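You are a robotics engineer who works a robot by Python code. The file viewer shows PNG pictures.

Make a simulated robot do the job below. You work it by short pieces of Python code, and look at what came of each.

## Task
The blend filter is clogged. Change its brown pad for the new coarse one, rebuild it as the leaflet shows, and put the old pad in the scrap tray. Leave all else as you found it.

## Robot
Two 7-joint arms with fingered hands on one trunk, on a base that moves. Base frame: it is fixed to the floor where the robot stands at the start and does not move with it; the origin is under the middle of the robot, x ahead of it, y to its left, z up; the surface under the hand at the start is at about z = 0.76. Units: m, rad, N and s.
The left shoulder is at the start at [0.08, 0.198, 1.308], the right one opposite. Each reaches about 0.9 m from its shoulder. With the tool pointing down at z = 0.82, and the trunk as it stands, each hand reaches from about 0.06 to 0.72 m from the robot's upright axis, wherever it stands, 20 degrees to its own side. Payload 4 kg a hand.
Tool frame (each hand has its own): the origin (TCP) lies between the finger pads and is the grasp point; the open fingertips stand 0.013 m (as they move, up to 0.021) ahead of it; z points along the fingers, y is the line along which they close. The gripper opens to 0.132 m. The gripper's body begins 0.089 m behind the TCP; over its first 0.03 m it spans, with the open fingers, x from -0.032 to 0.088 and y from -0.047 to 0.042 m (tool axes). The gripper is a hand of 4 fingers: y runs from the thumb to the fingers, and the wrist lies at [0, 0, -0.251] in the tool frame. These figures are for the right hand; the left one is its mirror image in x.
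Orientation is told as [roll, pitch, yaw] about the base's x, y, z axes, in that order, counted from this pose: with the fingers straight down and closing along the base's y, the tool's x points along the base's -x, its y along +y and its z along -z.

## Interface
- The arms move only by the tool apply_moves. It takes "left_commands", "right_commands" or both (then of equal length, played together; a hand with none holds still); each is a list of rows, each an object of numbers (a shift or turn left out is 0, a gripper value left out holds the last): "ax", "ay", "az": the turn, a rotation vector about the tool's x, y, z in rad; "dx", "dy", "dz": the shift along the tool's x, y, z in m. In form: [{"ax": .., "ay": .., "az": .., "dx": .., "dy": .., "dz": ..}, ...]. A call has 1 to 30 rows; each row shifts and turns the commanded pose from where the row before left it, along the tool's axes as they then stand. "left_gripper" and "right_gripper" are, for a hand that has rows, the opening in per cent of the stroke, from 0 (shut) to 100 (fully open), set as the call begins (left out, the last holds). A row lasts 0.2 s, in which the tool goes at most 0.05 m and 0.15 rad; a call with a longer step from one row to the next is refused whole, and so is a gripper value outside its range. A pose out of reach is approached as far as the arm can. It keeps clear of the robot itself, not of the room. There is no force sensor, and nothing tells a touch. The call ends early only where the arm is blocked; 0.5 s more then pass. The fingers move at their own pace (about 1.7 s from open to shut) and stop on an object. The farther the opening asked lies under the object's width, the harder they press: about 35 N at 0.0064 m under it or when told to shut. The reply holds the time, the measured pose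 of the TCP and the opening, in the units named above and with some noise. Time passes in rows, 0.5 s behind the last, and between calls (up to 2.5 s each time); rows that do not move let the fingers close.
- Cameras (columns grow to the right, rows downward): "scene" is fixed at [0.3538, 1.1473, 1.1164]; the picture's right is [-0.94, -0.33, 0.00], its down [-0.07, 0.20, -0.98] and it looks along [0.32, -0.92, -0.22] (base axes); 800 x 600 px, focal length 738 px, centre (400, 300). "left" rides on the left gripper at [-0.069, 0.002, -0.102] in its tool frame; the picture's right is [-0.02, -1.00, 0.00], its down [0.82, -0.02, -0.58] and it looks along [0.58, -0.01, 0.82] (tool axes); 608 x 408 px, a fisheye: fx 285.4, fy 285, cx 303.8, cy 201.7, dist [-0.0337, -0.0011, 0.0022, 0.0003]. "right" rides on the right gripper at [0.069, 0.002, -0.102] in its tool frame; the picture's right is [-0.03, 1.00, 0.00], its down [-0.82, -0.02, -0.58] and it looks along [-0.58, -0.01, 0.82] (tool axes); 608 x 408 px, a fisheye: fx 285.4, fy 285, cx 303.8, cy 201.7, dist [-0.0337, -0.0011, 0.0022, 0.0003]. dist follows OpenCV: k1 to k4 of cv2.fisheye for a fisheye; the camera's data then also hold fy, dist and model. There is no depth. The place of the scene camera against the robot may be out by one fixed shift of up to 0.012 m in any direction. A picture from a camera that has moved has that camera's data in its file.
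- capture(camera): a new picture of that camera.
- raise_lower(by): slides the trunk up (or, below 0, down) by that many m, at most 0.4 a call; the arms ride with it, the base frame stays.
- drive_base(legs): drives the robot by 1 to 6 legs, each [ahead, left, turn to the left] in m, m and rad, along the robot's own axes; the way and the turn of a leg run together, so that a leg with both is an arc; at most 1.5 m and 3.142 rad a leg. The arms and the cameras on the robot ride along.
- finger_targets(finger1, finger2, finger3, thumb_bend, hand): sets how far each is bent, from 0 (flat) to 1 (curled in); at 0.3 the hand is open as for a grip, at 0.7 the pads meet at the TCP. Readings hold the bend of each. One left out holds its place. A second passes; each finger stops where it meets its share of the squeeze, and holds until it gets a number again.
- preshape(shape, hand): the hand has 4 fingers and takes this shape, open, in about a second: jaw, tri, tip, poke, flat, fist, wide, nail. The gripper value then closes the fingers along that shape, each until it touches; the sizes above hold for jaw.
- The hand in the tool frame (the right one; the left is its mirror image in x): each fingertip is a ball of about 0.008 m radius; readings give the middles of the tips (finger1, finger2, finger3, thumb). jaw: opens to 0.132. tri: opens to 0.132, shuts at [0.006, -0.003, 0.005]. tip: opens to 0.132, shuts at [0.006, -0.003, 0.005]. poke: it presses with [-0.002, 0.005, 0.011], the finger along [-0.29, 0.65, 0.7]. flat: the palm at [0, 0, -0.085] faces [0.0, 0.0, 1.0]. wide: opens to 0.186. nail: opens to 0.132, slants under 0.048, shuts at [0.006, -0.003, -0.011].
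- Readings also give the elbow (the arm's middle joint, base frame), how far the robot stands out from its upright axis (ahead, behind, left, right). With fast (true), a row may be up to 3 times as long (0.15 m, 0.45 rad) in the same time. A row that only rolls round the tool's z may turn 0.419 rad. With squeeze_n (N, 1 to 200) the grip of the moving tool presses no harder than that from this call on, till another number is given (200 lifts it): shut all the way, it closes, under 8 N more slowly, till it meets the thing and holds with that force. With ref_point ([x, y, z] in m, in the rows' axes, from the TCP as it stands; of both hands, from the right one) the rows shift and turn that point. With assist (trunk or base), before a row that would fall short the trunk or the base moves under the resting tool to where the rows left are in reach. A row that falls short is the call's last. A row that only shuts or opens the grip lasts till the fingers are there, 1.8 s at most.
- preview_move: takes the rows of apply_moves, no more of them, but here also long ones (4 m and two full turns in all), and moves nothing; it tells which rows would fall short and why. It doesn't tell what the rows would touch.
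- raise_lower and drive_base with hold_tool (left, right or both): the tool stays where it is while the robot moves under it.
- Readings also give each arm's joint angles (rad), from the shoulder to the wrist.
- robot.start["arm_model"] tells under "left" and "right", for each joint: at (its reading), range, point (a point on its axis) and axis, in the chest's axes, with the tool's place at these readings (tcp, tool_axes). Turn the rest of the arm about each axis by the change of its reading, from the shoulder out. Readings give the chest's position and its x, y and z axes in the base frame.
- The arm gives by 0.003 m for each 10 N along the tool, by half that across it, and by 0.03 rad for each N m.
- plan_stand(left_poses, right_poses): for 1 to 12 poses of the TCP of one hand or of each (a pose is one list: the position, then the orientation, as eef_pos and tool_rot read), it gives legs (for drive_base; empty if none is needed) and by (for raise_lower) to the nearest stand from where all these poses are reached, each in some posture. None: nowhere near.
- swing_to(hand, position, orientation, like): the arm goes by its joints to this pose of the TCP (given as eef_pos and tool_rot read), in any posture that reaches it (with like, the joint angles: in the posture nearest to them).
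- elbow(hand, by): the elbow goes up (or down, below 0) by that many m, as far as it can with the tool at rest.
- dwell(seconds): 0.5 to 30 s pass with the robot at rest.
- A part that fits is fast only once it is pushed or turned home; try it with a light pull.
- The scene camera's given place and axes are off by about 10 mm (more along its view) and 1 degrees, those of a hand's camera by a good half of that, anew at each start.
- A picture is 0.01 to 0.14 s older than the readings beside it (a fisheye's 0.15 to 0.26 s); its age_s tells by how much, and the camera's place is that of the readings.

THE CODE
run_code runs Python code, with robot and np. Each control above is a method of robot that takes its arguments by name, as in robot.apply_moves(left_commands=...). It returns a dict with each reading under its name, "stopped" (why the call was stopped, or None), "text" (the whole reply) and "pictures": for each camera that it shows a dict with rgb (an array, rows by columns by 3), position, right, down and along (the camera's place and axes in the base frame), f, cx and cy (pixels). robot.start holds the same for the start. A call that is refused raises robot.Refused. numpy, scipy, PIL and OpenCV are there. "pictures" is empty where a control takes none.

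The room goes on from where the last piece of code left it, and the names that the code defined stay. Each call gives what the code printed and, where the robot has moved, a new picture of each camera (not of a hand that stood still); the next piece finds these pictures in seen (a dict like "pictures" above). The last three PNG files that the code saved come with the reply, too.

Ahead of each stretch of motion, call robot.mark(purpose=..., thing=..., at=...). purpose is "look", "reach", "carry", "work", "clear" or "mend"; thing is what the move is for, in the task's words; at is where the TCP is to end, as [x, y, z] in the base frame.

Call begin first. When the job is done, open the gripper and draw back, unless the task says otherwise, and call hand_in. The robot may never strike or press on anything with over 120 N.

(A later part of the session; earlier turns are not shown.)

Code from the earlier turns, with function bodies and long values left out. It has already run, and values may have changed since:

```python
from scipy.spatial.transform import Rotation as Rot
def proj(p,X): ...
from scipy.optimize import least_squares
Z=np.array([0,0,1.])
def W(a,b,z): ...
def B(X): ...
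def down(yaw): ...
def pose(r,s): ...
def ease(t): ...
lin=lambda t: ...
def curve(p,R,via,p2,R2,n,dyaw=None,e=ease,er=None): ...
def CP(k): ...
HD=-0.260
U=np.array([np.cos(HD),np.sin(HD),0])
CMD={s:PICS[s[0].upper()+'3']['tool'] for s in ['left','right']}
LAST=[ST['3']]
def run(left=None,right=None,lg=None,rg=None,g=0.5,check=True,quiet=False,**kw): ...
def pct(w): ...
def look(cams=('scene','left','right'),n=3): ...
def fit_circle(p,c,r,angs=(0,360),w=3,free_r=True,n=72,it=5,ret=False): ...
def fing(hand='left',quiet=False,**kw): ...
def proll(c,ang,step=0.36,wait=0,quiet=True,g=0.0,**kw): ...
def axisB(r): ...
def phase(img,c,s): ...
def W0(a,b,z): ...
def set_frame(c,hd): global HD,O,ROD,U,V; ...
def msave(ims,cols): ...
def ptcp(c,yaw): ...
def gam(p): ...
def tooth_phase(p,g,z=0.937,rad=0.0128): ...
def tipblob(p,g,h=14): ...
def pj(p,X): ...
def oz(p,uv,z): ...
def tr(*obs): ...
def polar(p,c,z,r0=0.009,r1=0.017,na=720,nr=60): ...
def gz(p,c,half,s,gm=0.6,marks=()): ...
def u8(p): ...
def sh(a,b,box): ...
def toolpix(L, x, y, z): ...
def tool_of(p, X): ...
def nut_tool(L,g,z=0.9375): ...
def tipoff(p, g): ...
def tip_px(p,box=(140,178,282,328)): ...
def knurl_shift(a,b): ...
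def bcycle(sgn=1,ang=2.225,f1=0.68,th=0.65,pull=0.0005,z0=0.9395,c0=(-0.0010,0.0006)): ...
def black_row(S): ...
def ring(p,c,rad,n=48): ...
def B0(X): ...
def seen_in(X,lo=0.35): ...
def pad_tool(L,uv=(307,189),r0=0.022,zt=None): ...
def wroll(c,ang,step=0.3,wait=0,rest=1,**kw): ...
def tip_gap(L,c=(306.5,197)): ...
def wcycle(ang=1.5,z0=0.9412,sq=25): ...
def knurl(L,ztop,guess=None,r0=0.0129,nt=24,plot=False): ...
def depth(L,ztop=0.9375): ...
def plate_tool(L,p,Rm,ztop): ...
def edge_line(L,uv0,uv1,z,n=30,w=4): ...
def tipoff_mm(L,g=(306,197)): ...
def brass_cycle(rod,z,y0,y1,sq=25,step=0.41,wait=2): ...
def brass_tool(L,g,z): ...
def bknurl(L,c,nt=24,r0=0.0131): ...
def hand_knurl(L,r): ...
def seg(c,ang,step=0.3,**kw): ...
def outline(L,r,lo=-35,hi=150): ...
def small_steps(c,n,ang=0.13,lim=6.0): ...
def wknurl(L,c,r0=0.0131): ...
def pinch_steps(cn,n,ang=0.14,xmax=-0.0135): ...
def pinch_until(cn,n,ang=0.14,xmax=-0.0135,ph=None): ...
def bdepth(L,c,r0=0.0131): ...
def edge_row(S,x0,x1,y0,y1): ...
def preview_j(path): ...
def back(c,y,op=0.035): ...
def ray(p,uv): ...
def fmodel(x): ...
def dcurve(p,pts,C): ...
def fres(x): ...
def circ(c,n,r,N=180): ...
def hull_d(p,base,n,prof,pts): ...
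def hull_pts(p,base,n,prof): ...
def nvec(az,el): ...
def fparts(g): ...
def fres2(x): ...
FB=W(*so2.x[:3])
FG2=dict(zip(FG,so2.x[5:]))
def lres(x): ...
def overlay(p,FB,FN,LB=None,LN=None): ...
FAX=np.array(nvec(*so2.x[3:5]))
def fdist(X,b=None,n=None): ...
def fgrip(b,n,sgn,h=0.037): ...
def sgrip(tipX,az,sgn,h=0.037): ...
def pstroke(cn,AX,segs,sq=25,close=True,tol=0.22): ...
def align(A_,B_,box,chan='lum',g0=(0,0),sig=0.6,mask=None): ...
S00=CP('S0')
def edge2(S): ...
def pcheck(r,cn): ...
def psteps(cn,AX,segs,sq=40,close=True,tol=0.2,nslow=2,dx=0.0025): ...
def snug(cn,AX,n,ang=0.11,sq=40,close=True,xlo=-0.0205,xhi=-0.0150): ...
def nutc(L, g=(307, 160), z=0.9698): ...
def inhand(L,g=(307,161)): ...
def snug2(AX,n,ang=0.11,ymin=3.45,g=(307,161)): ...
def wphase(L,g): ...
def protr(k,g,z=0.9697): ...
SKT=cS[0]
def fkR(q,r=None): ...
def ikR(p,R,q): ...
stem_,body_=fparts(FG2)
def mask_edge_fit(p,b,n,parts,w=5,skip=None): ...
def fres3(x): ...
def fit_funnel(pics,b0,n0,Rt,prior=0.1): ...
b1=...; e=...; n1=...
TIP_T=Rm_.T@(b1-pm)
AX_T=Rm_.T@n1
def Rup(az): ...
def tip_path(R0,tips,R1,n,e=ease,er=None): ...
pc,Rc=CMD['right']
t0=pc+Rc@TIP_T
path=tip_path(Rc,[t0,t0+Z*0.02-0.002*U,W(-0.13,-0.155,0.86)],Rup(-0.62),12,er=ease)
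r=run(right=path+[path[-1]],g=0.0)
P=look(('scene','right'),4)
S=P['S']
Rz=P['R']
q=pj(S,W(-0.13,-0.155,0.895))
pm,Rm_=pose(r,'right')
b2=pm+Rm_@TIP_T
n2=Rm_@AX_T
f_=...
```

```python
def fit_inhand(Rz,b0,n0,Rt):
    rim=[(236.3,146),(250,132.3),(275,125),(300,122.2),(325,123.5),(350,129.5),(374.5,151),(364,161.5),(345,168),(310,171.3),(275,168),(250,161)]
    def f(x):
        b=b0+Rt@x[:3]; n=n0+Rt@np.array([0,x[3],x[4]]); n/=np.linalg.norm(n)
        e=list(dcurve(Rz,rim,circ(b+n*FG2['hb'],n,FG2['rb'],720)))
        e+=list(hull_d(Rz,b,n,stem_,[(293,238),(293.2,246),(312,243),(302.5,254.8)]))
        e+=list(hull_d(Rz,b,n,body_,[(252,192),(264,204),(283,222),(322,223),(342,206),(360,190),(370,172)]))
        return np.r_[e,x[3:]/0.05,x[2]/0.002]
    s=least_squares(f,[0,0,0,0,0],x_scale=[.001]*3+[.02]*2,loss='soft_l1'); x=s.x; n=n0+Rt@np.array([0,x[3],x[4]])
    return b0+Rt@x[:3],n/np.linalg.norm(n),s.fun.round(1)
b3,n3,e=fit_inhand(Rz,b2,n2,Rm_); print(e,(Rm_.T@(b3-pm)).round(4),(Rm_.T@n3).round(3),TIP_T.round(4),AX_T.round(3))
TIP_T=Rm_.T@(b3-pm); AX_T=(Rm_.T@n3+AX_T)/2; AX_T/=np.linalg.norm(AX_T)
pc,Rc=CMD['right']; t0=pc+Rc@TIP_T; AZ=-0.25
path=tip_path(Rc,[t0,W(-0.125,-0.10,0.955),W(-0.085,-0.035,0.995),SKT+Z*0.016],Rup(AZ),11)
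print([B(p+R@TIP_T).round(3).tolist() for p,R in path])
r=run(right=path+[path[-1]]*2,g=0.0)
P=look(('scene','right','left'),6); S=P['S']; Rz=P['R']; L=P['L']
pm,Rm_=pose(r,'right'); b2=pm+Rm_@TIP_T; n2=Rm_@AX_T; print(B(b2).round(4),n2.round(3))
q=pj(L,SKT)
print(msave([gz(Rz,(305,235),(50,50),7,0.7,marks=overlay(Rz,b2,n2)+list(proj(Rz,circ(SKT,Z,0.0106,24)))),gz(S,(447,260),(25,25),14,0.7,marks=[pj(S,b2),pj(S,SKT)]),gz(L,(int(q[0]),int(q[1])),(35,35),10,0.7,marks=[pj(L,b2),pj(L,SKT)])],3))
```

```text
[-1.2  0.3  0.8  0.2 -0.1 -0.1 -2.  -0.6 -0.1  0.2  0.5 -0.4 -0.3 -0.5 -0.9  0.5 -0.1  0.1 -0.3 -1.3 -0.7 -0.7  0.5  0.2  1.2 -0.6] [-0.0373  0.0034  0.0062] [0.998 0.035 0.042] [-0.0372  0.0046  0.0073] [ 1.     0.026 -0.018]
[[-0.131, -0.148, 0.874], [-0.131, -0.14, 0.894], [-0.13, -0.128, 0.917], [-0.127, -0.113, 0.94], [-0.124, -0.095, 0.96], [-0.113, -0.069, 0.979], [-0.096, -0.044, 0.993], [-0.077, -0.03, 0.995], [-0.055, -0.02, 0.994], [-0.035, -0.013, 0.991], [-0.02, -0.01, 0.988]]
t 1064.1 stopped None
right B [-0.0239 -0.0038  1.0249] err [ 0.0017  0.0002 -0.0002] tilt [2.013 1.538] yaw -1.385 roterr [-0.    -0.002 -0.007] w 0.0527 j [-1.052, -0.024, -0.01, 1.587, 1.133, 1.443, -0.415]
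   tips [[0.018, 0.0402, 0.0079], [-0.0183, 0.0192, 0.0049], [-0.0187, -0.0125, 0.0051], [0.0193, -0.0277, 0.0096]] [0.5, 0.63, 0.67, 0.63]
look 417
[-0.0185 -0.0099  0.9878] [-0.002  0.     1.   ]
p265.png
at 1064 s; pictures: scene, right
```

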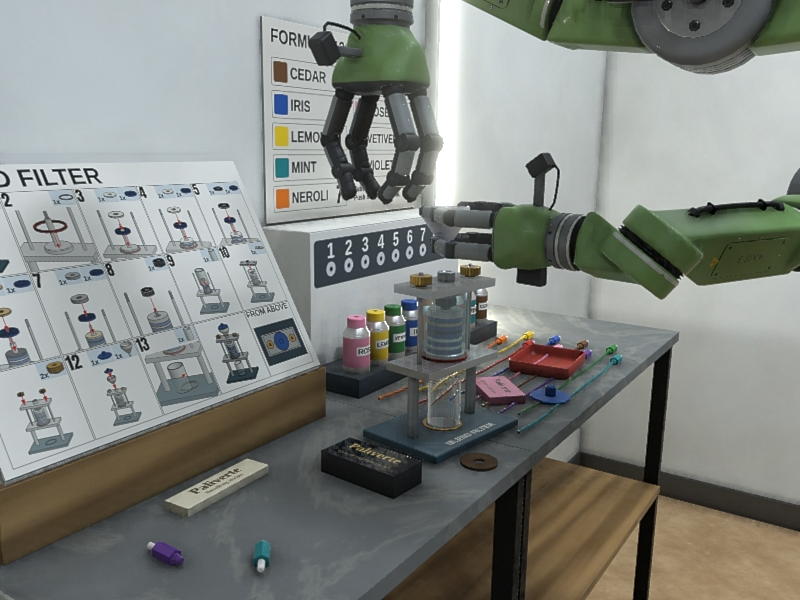

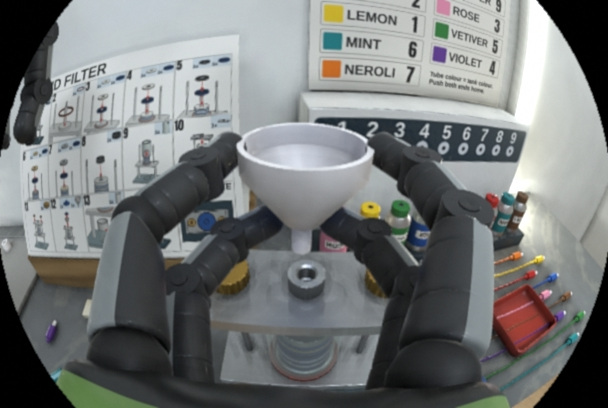

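View /workdir/runs/start0/p265.png

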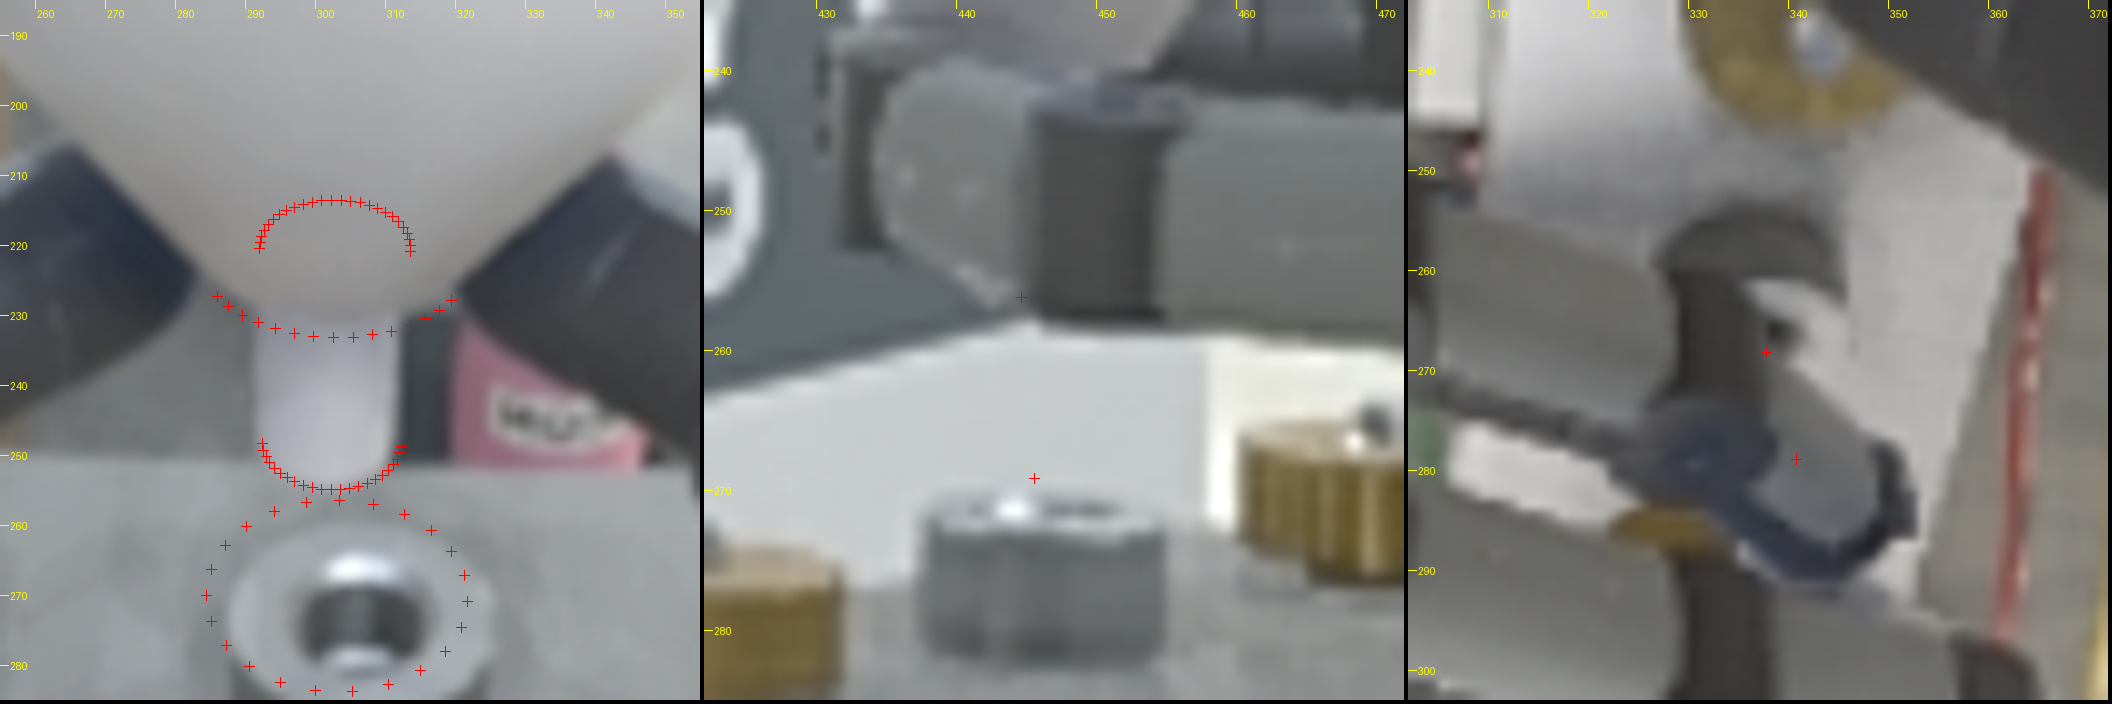

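```python
P=look(('scene','right','left'),8); S=P['S']; Rz=P['R']; L=P['L']
r=LAST[0]; pm,Rm_=pose(r,'right'); b2=pm+Rm_@TIP_T; n2=Rm_@AX_T
SKT=W(-0.0202,-0.0101,0.969)
cR_=fit_circle(Rz,oz(Rz,(306.5,274),0.969),0.011,w=3); print('socket by right cam',B(cR_[0]).round(4),cR_[1:],'stem',B(b2).round(4))
print('scene: socket',pj(S,SKT),pj(S,cR_[0]))
q=pj(L,b2+Z*0.04)
print(msave([gz(S,(447,240),(40,45),12,0.7,marks=overlay(S,b2,n2)+list(proj(S,circ(SKT,Z,0.011,16)))),gz(L,(int(q[0]),int(q[1])),(48,54),10,0.7,marks=overlay(L,b2,n2)+list(proj(L,circ(SKT,Z,0.011,16))))],2))
```

```text
look 418
socket by right cam [-0.0209 -0.0121  0.969 ] (np.float64(0.010913972037712369), 0.1497621390735996) stem [-0.0185 -0.0099  0.9878]
scene: socket [445.50612615 271.59579775] [446.71418269 271.41827715]
p266.png
at 1064 s; pictures: p266.png
```

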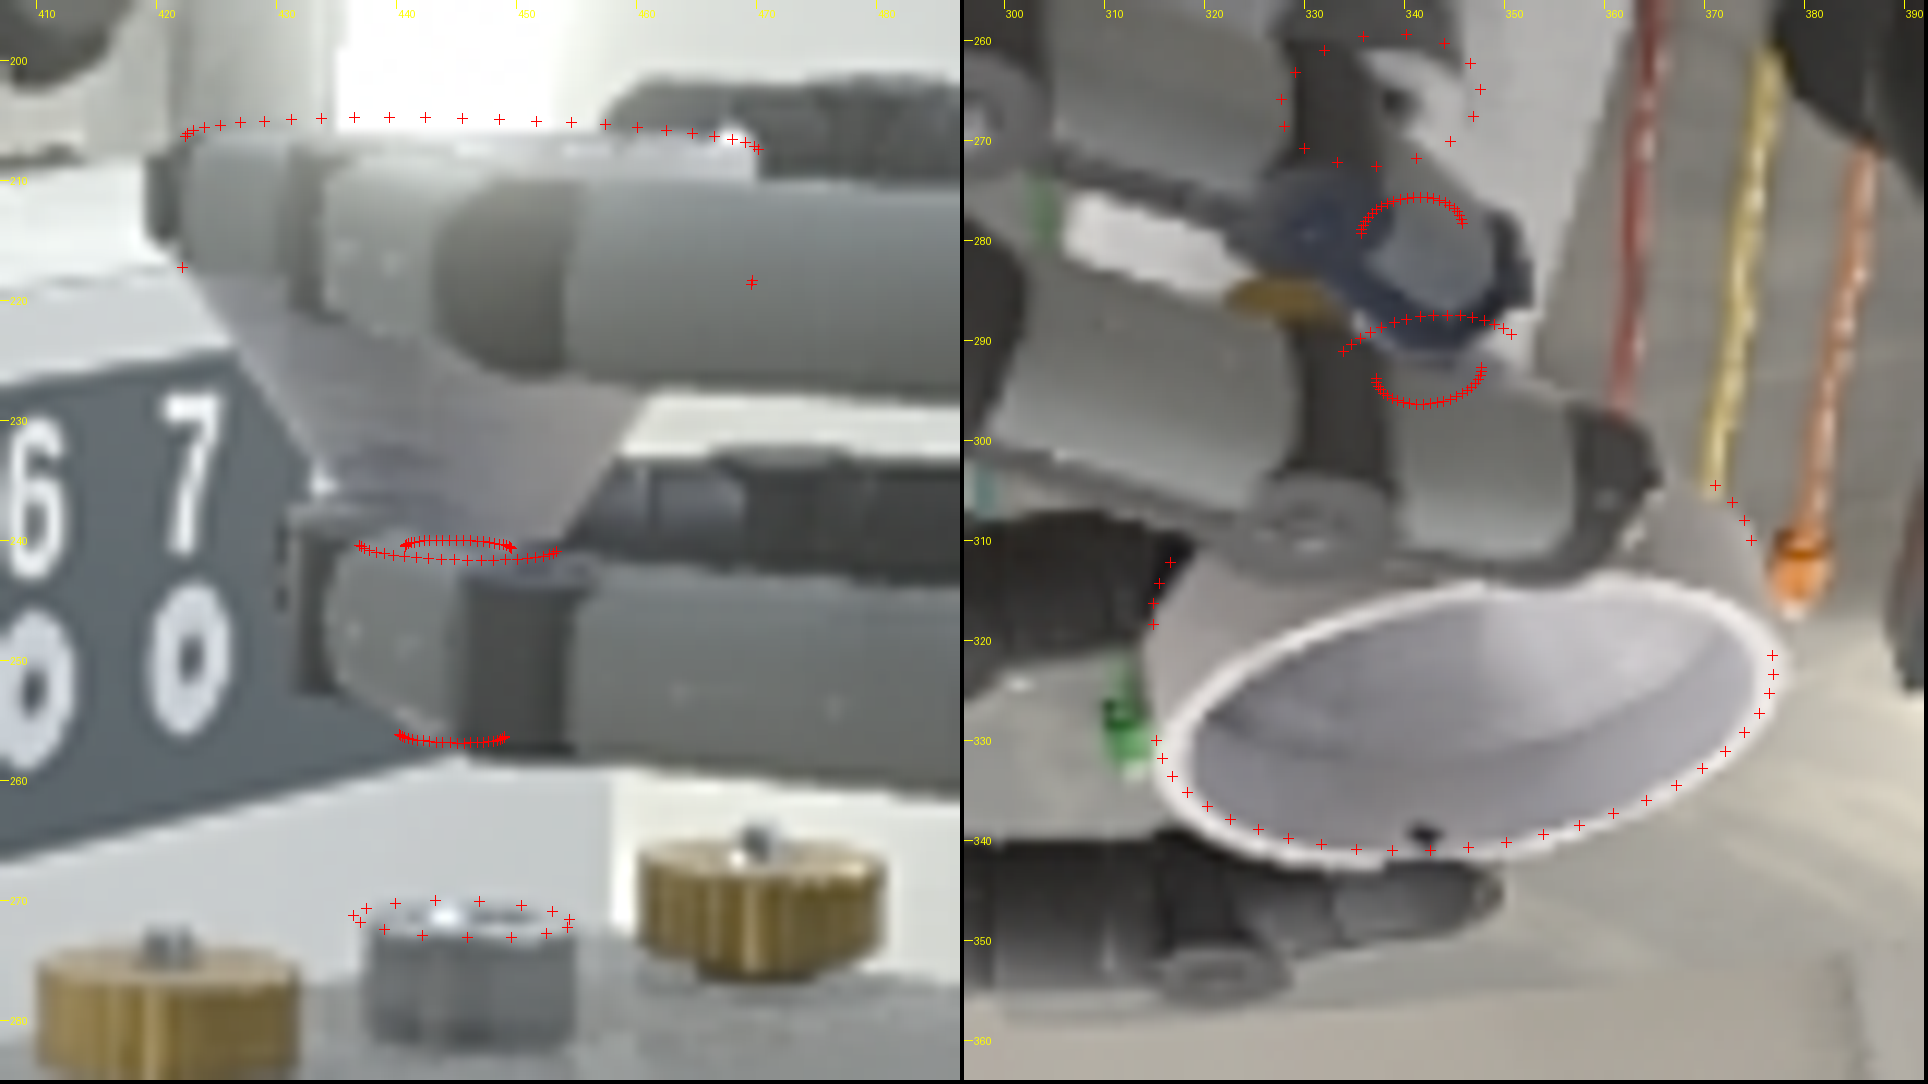

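```python
pc,Rc=CMD['right']; p2=pc+Rc@np.array([0,0.0024,-0.0015]); p2[2]=pc[2]-0.0155
path=curve(pc,Rc,(),p2,Rc,3)
r=run(right=path+[path[-1]]*2,g=0.0)
P=look(('scene','right','left'),6); S=P['S']; Rz=P['R']; L=P['L']
pm,Rm_=pose(r,'right'); b2=pm+Rm_@TIP_T; n2=Rm_@AX_T; print(B(b2).round(4))
q=pj(L,b2+Z*0.04)
print(msave([gz(Rz,(303,245),(35,35),10,0.7,marks=overlay(Rz,b2,n2)),gz(S,(447,255),(35,35),10,0.7,marks=overlay(S,b2,n2))],2))
```

```text
t 1065.1 stopped None
right B [-0.0261 -0.005   1.0094] err [ 0.0015  0.0009 -0.0002] tilt [1.998 1.537] yaw -1.402 roterr [-0.001 -0.002 -0.008] w 0.0527 j [-1.052, -0.016, -0.03, 1.543, 1.112, 1.445, -0.361]
   tips [[0.018, 0.0402, 0.0079], [-0.0183, 0.0192, 0.0049], [-0.0187, -0.0125, 0.0051], [0.0193, -0.0277, 0.0096]] [0.5, 0.63, 0.67, 0.63]
look 419
[-0.0208 -0.0112  0.9723]
p267.png
at 1065 s; pictures: scene, right, p267.png
```

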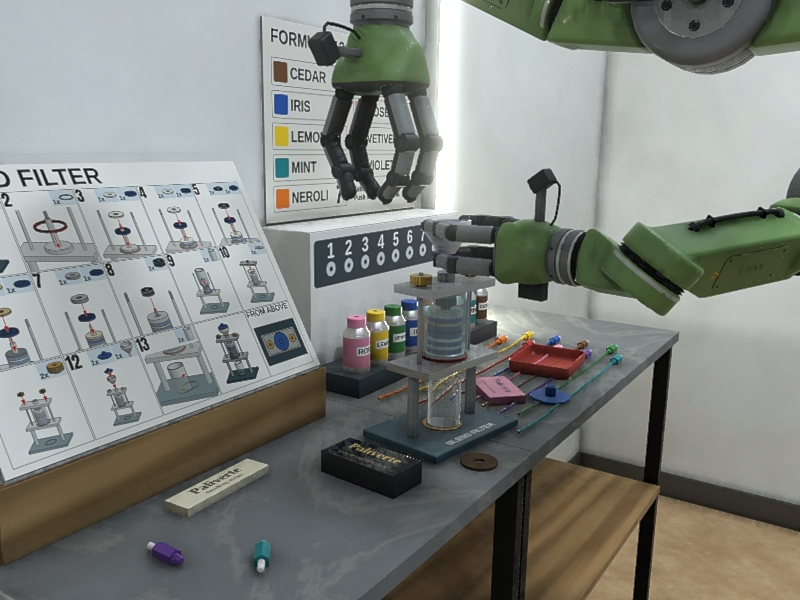

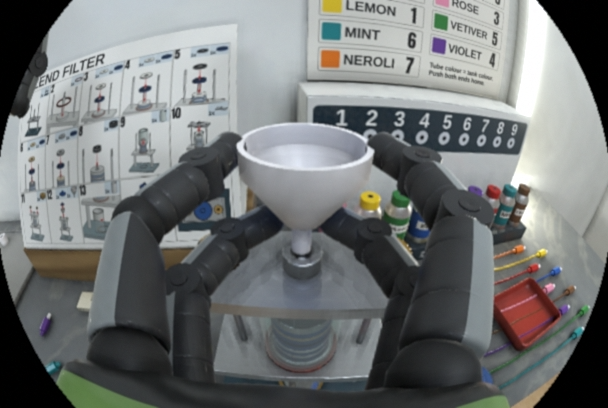

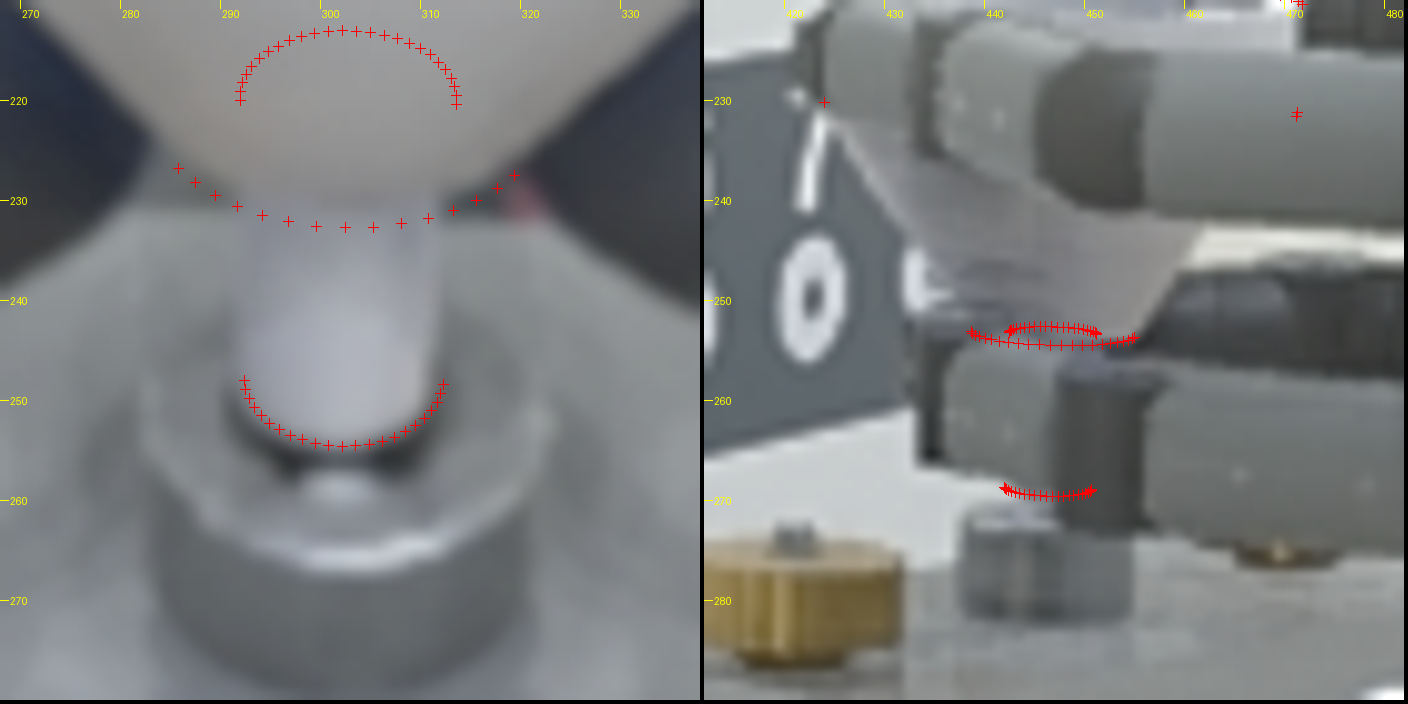

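```python
SREF2=S; Rb=Rz
pc,Rc=CMD['right']; p2=pc-Z*0.0105+Rc[:,1]*0.0003
path=curve(pc,Rc,(),p2,Rc,4)
r=run(right=path+[path[-1]],g=0.0)
P=look(('scene','right'),6); S=P['S']; Rz=P['R']
pm,Rm_=pose(r,'right'); b2=pm+Rm_@TIP_T; print(B(b2).round(4),'stand',sh(SREF2,S,(375,355,470,445)),'funnel in hand',sh(Rb,Rz,(255,120,355,200)))
print(msave([gz(Rz,(303,235),(45,45),8,0.7),gz(S,(447,255),(45,45),8,0.7)],2))
```

```text
t 1066.2 stopped None
right B [-0.0246 -0.0047  0.9975] err [ 0.0031  0.0016 -0.0017] tilt [2.014 1.537] yaw -1.386 roterr [-0.001 -0.002 -0.008] w 0.0527 j [-1.052, -0.002, -0.044, 1.508, 1.098, 1.447, -0.325]
   tips [[0.018, 0.0402, 0.0079], [-0.0183, 0.0192, 0.0049], [-0.0187, -0.0125, 0.0051], [0.0193, -0.0277, 0.0096]] [0.5, 0.63, 0.67, 0.63]
look 420
[-0.0192 -0.0108  0.9604] stand [-0.    0.01] funnel in hand [ 0.63 -0.13]
p268.png
at 1066 s; pictures: scene, right, p268.png
```

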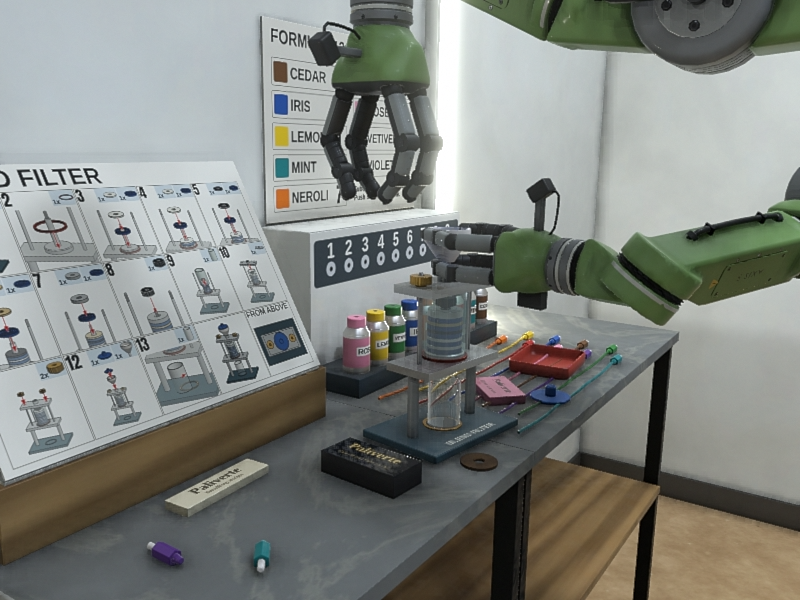

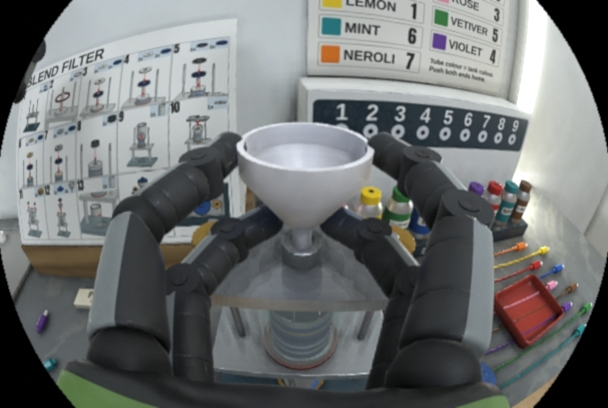

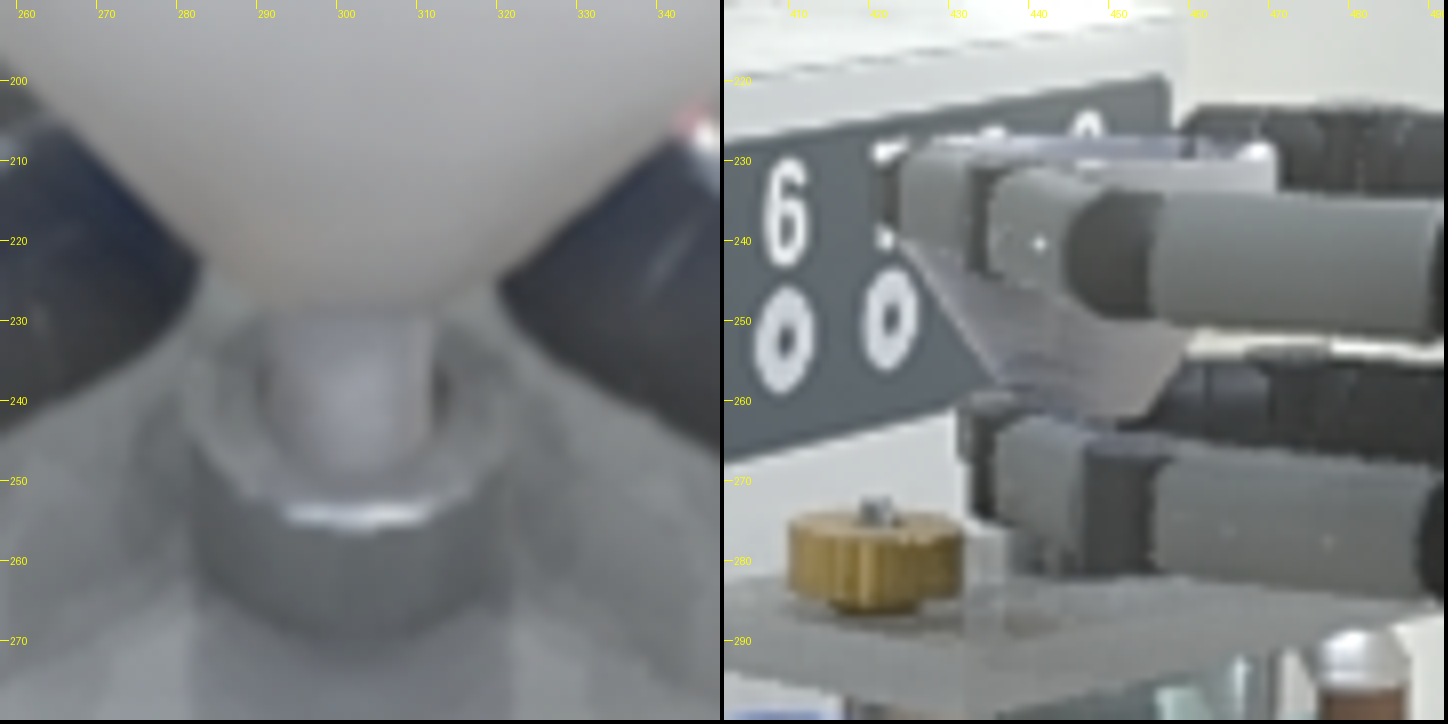

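```python
robot.mark(purpose="clear", thing="funnel", at=[float(v) for v in pm-Rm_[:,2]*0.08])
r=fing(hand='right',finger1=0.45,thumb_bend=0.50,finger2=0.58,finger3=0.62)
P=look(('scene','right'),6); S=P['S']; Rz=P['R']
print('stand',sh(SREF2,S,(375,355,470,445)))
print(msave([gz(Rz,(303,205),(110,90),4,0.7),gz(S,(447,255),(45,45),8,0.7)],2))
```

```text
t 1067.5 stopped None
right B [-0.0248 -0.0046  0.9976] err [ 0.0029  0.0016 -0.0016] tilt [1.992 1.538] yaw -1.403 roterr [-0.    -0.001 -0.004] w 0.0786 j [-1.052, -0.003, -0.042, 1.508, 1.1, 1.447, -0.325]
   tips [[0.0181, 0.0493, 0.0066], [-0.0185, 0.0289, 0.0056], [-0.0182, -0.0207, 0.0047], [0.0189, -0.0448, 0.007]] [0.45, 0.57, 0.62, 0.5]
look 421
stand [-0.    0.01]
p269.png
at 1067 s; pictures: scene, right, p269.png
```

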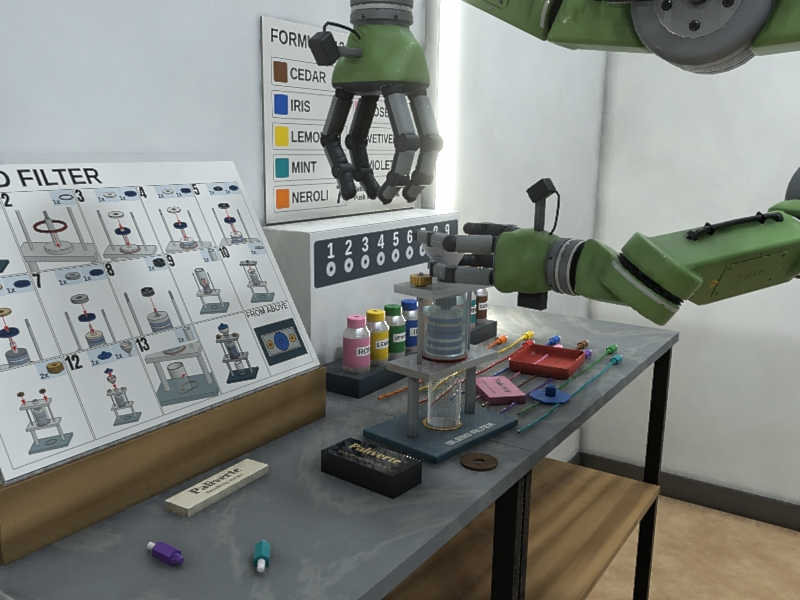

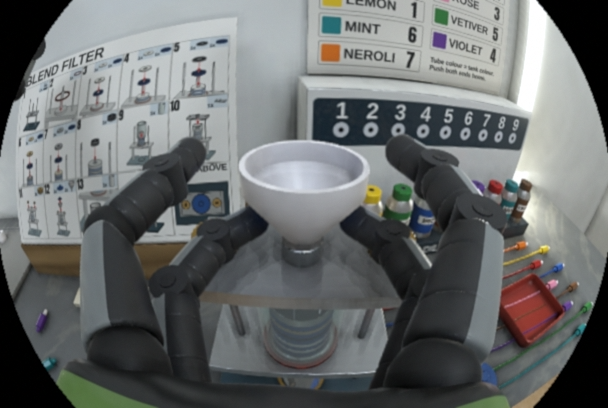

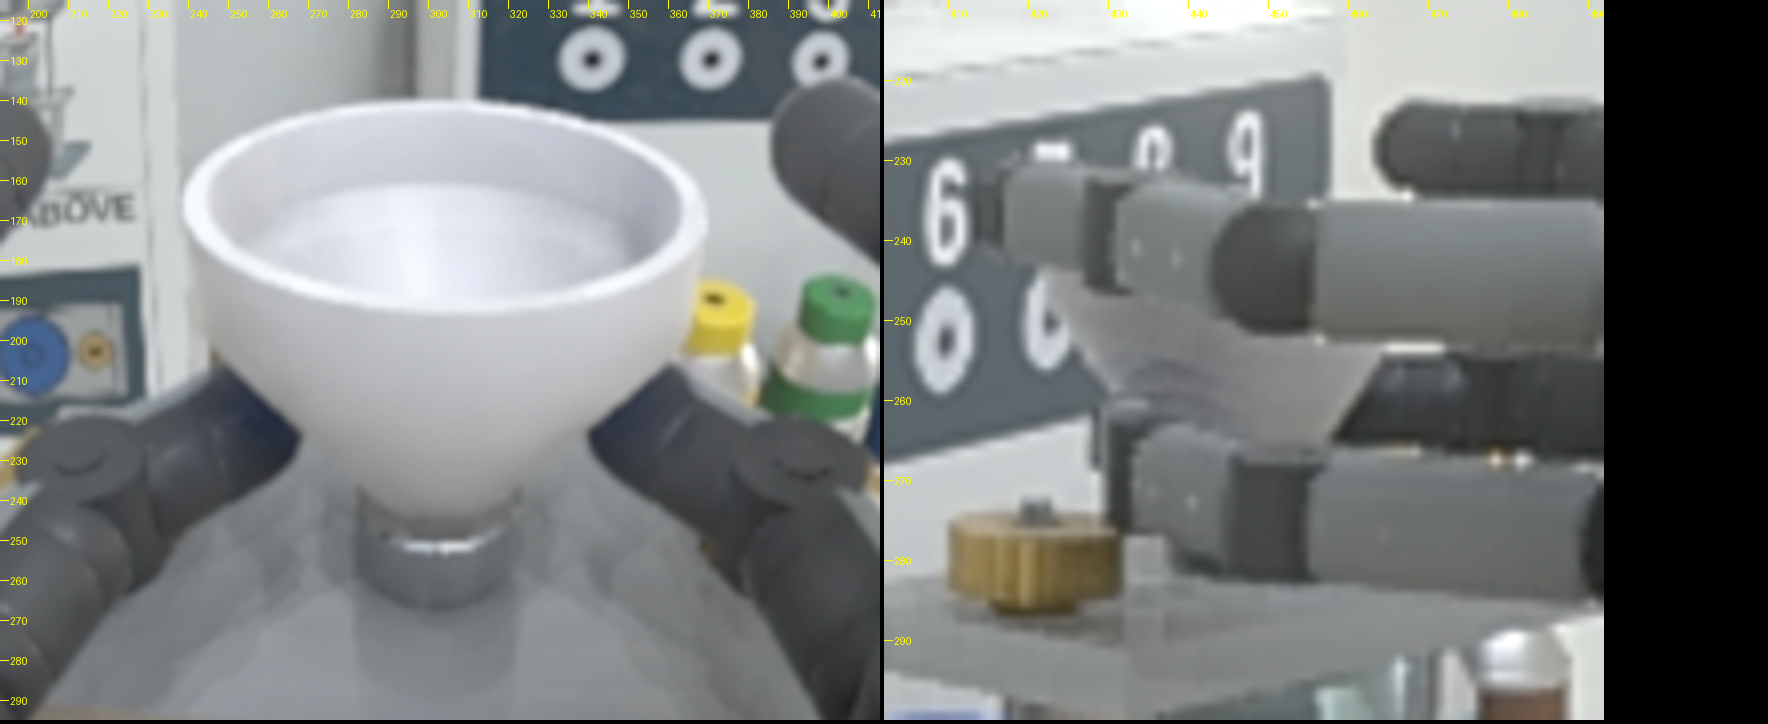

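```python
R416=CP('R416')
X=tr((R416,(337.5,267.5)),(S,(550,386))); print(X)
for z in (0.764,0.766,0.768):
    c=fit_circle(R416,oz(R416,(335,282),z),0.028,w=4); print(z,B(c[0]).round(4),c[1:],pj(S,c[0]).round(1))
print(msave([gz(R416,(335,280),(40,35),10,0.7),gz(S,(549,394),(25,22),16,0.7)],2))
```

```text
(array([0.47785764, 0.09481348, 0.77986898]), [array([0.8, 1.2]), array([-0.8, -0.5])])
0.764 [-0.1043 -0.2072  0.764 ] (np.float64(0.02930150889853867), 0.3417124687801556) [548. 396.]
0.766 [-0.1054 -0.2061  0.766 ] (np.float64(0.029015011560789918), 0.3417093516772422) [548.6 395. ]
0.768 [-0.1065 -0.2049  0.768 ] (np.float64(0.02872851505498819), 0.3417088739751846) [549.3 394.1]
p270.png
at 1067 s; pictures: p270.png
```

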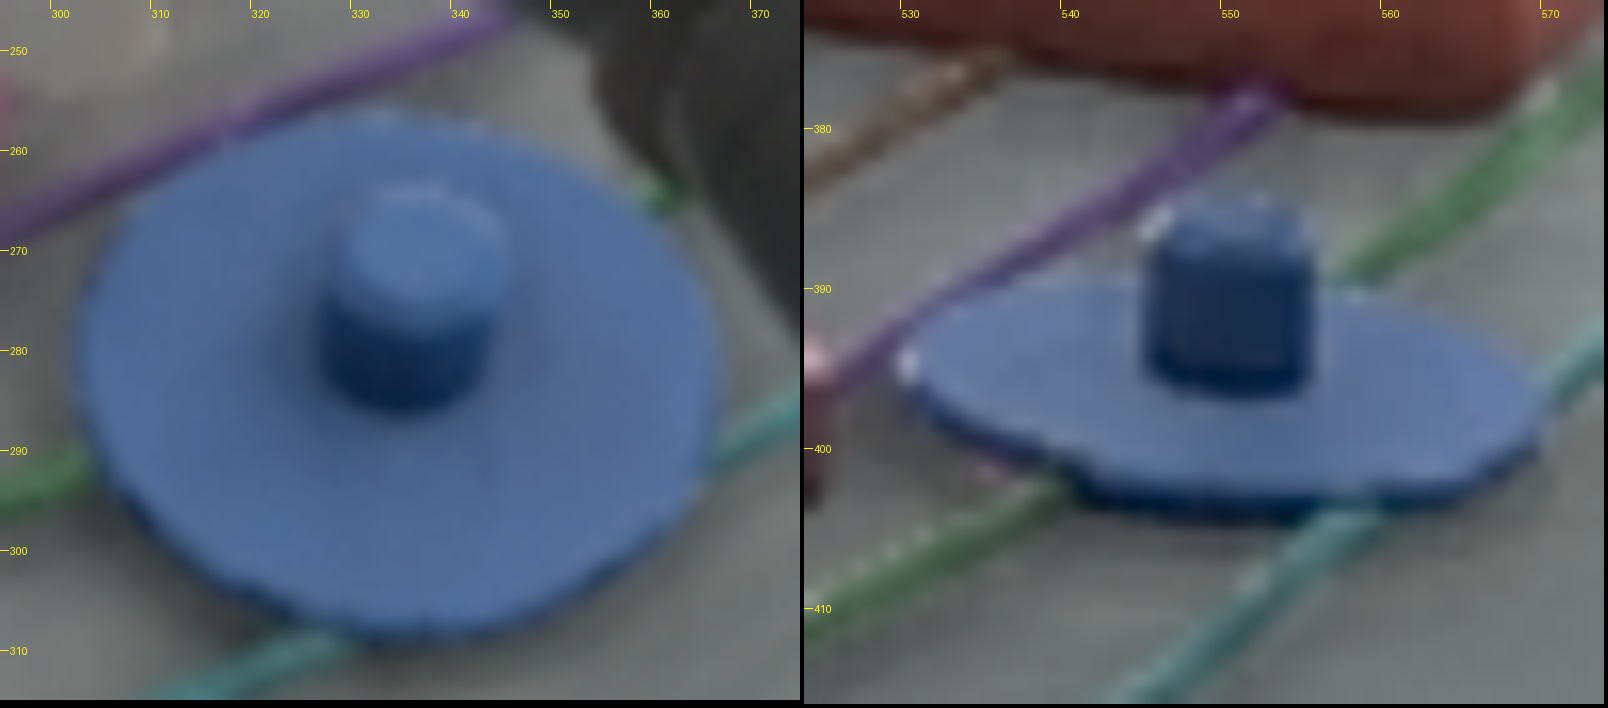

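```python
LIDP=W(-0.107,-0.2055,0); YLID=2.9; REFR=np.array([0.018,0,0]); RV=down(HD+YLID)
pc,Rc=CMD['right']; p1=pc-Rc[:,2]*0.075+Z*0.004
r=run(right=curve(pc,Rc,(),p1,Rc,5,e=lambda t:t*t*(2-t)),g=0.0,quiet=True)
hov=LIDP+Z*0.815-RV@REFR
robot.mark(purpose="reach", thing="funnel lid", at=[float(v) for v in LIDP+Z*0.78-RV@REFR])
path=curve(p1,Rc,[W(-0.145,-0.04,0.985),W(-0.145,-0.15,0.90)],hov,RV,14,er=lin)
print([B(p).round(3).tolist() for p,R in path])
r=run(right=path+[path[-1]]*2,rg=pct(0.032),g=0.0)
P=look(('scene','right','left'),6); S=P['S']; Rz=P['R']; L=P['L']
print('stand',sh(SREF2,S,(375,355,470,445)))
c=fit_circle(Rz,LIDP+Z*0.7655,0.0285,w=7); c=fit_circle(Rz,c[0],0.0285,w=3); print(B(c[0]).round(4),c[1:])
q=pj(Rz,c[0])
print(msave([gz(Rz,(int(q[0]),int(q[1])),(70,70),5,0.7,marks=list(proj(Rz,circ(c[0],Z,c[1],24)))+list(proj(Rz,circ(c[0]+Z*0.014,Z,0.0073,12)))),gz(S,(447,255),(35,35),10,0.8),gz(S00,(438,255),(35,35),10,0.8)],3))
```

```text
[[-0.11, 0.004, 1.001], [-0.124, -0.008, 0.997], [-0.138, -0.024, 0.992], [-0.145, -0.041, 0.984], [-0.147, -0.062, 0.973], [-0.148, -0.085, 0.958], [-0.148, -0.11, 0.939], [-0.147, -0.132, 0.918], [-0.145, -0.151, 0.898], [-0.141, -0.167, 0.878], [-0.137, -0.18, 0.859], [-0.132, -0.189, 0.841], [-0.128, -0.197, 0.826], [-0.124, -0.201, 0.815]]
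t 1073.1 stopped None
right B [-0.1241 -0.2     0.815 ] err [0.0004 0.0012 0.    ] tilt [-0.001  0.   ] yaw 2.892 roterr [ 0.001 -0.    -0.008] w 0.0327 j [-0.124, -0.122, 0.18, 1.62, 2.443, 2.065, -1.988]
   tips [[0.0176, 0.0242, 0.005], [-0.0186, 0.0234, 0.0047], [-0.0184, -0.0236, 0.0052], [0.0192, -0.0238, 0.005]] [0.6, 0.6, 0.61, 0.6]
look 422
stand [-0.01  0.02]
[-0.1084 -0.2027  0.7655] (np.float64(0.028582769242378143), 0.3714430207056797)
p271.png
at 1073 s; pictures: scene, right
```

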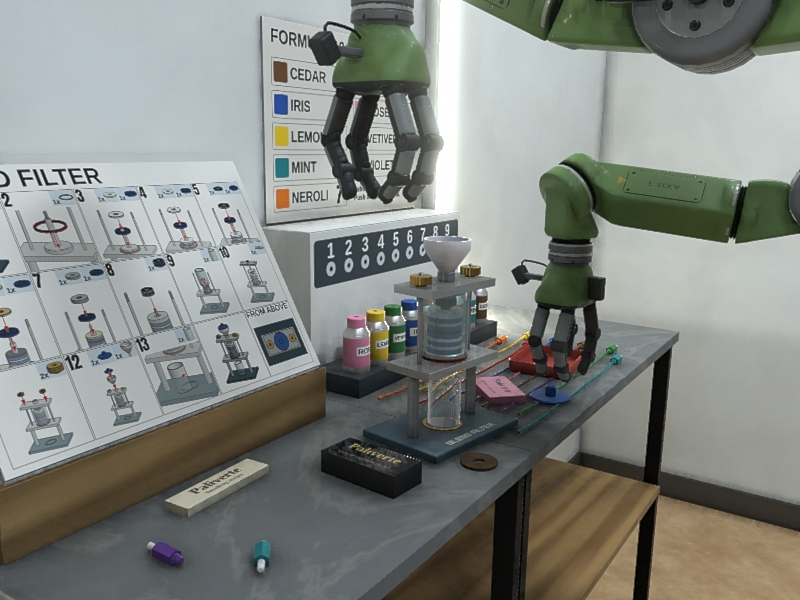

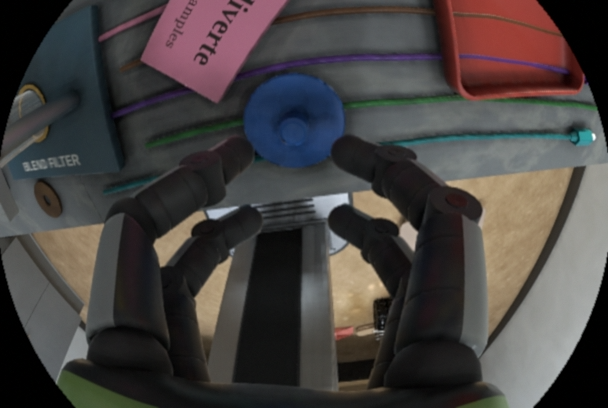

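View /workdir/runs/start0/p271.png

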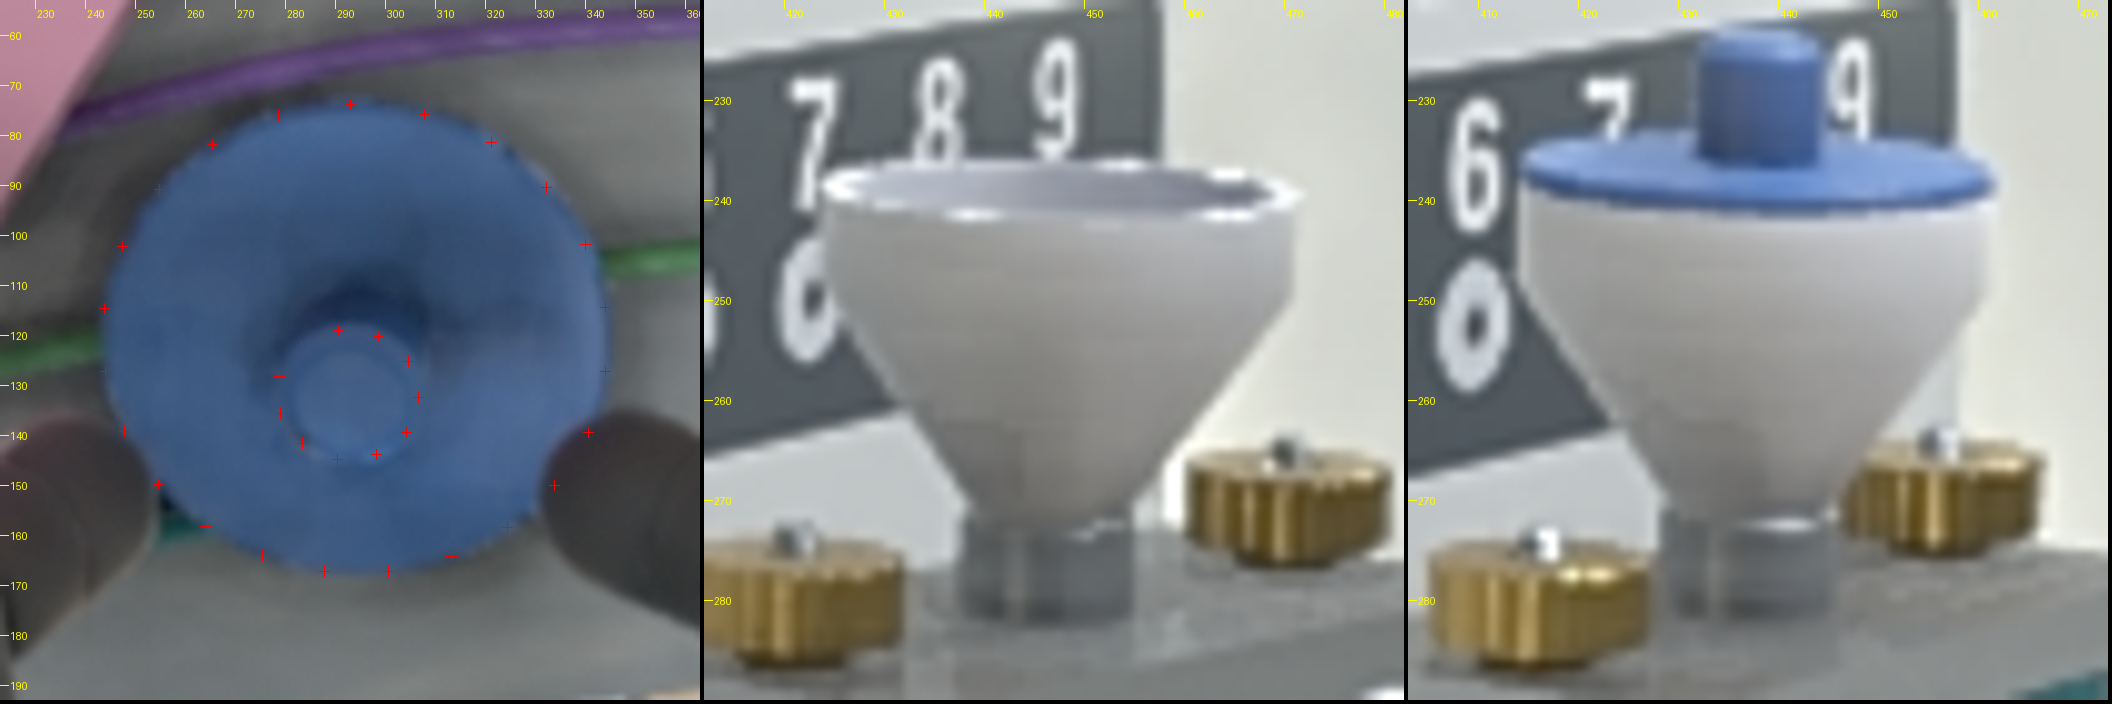

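```python
pm,Rm_=pose(r,'right'); err=pm-CMD['right'][0]; LIDC=c[0].copy()
tgt=np.array([LIDC[0],LIDC[1],0.7802])-RV@REFR-np.array([err[0],err[1],0])
pc,Rc=CMD['right']; path=curve(pc,Rc,(),tgt,RV,4)
r=run(right=path+[path[-1]],rg=pct(0.027),g=0.0,squeeze_n=12)
P=look(('scene','right'),6); S=P['S']; Rz=P['R']; pm,Rm_=pose(r,'right')
c=fit_circle(Rz,LIDC,0.0285,w=7); c=fit_circle(Rz,c[0],0.0285,w=3); print(B(c[0]).round(4),c[1:],'in tool',(Rm_.T@(c[0]-pm)).round(4))
tp_=[pj(Rz,pm+Rm_@np.array(t_)) for t_ in r['right_fingertips']]
print(msave([gz(Rz,(295,150),(80,70),5,0.6,marks=tp_+list(proj(Rz,circ(c[0]+Z*0.014,Z,0.0073,12)))),gz(S,(552,385),(40,35),10,0.7)],2))
```

```text
t 1074.3 stopped None
right B [-0.1265 -0.1985  0.7813] err [-0.0002  0.0011  0.0011] tilt [-0.001  0.002] yaw 2.892 roterr [ 0.    -0.002 -0.008] w 0.0258 j [-0.129, -0.093, 0.12, 1.545, 2.524, 1.913, -1.902]
   tips [[0.0183, 0.0225, 0.0047], [-0.0183, 0.0204, 0.0047], [-0.0173, -0.0221, 0.0061], [0.0193, -0.0223, 0.0054]] [0.62, 0.62, 0.62, 0.62]
look 423
[-0.1075 -0.2036  0.7655] (np.float64(0.02861411821671088), 0.3627188025677086) in tool [0.0196 0.0003 0.0158]
p272.png
at 1074 s; pictures: scene, right, p272.png
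```

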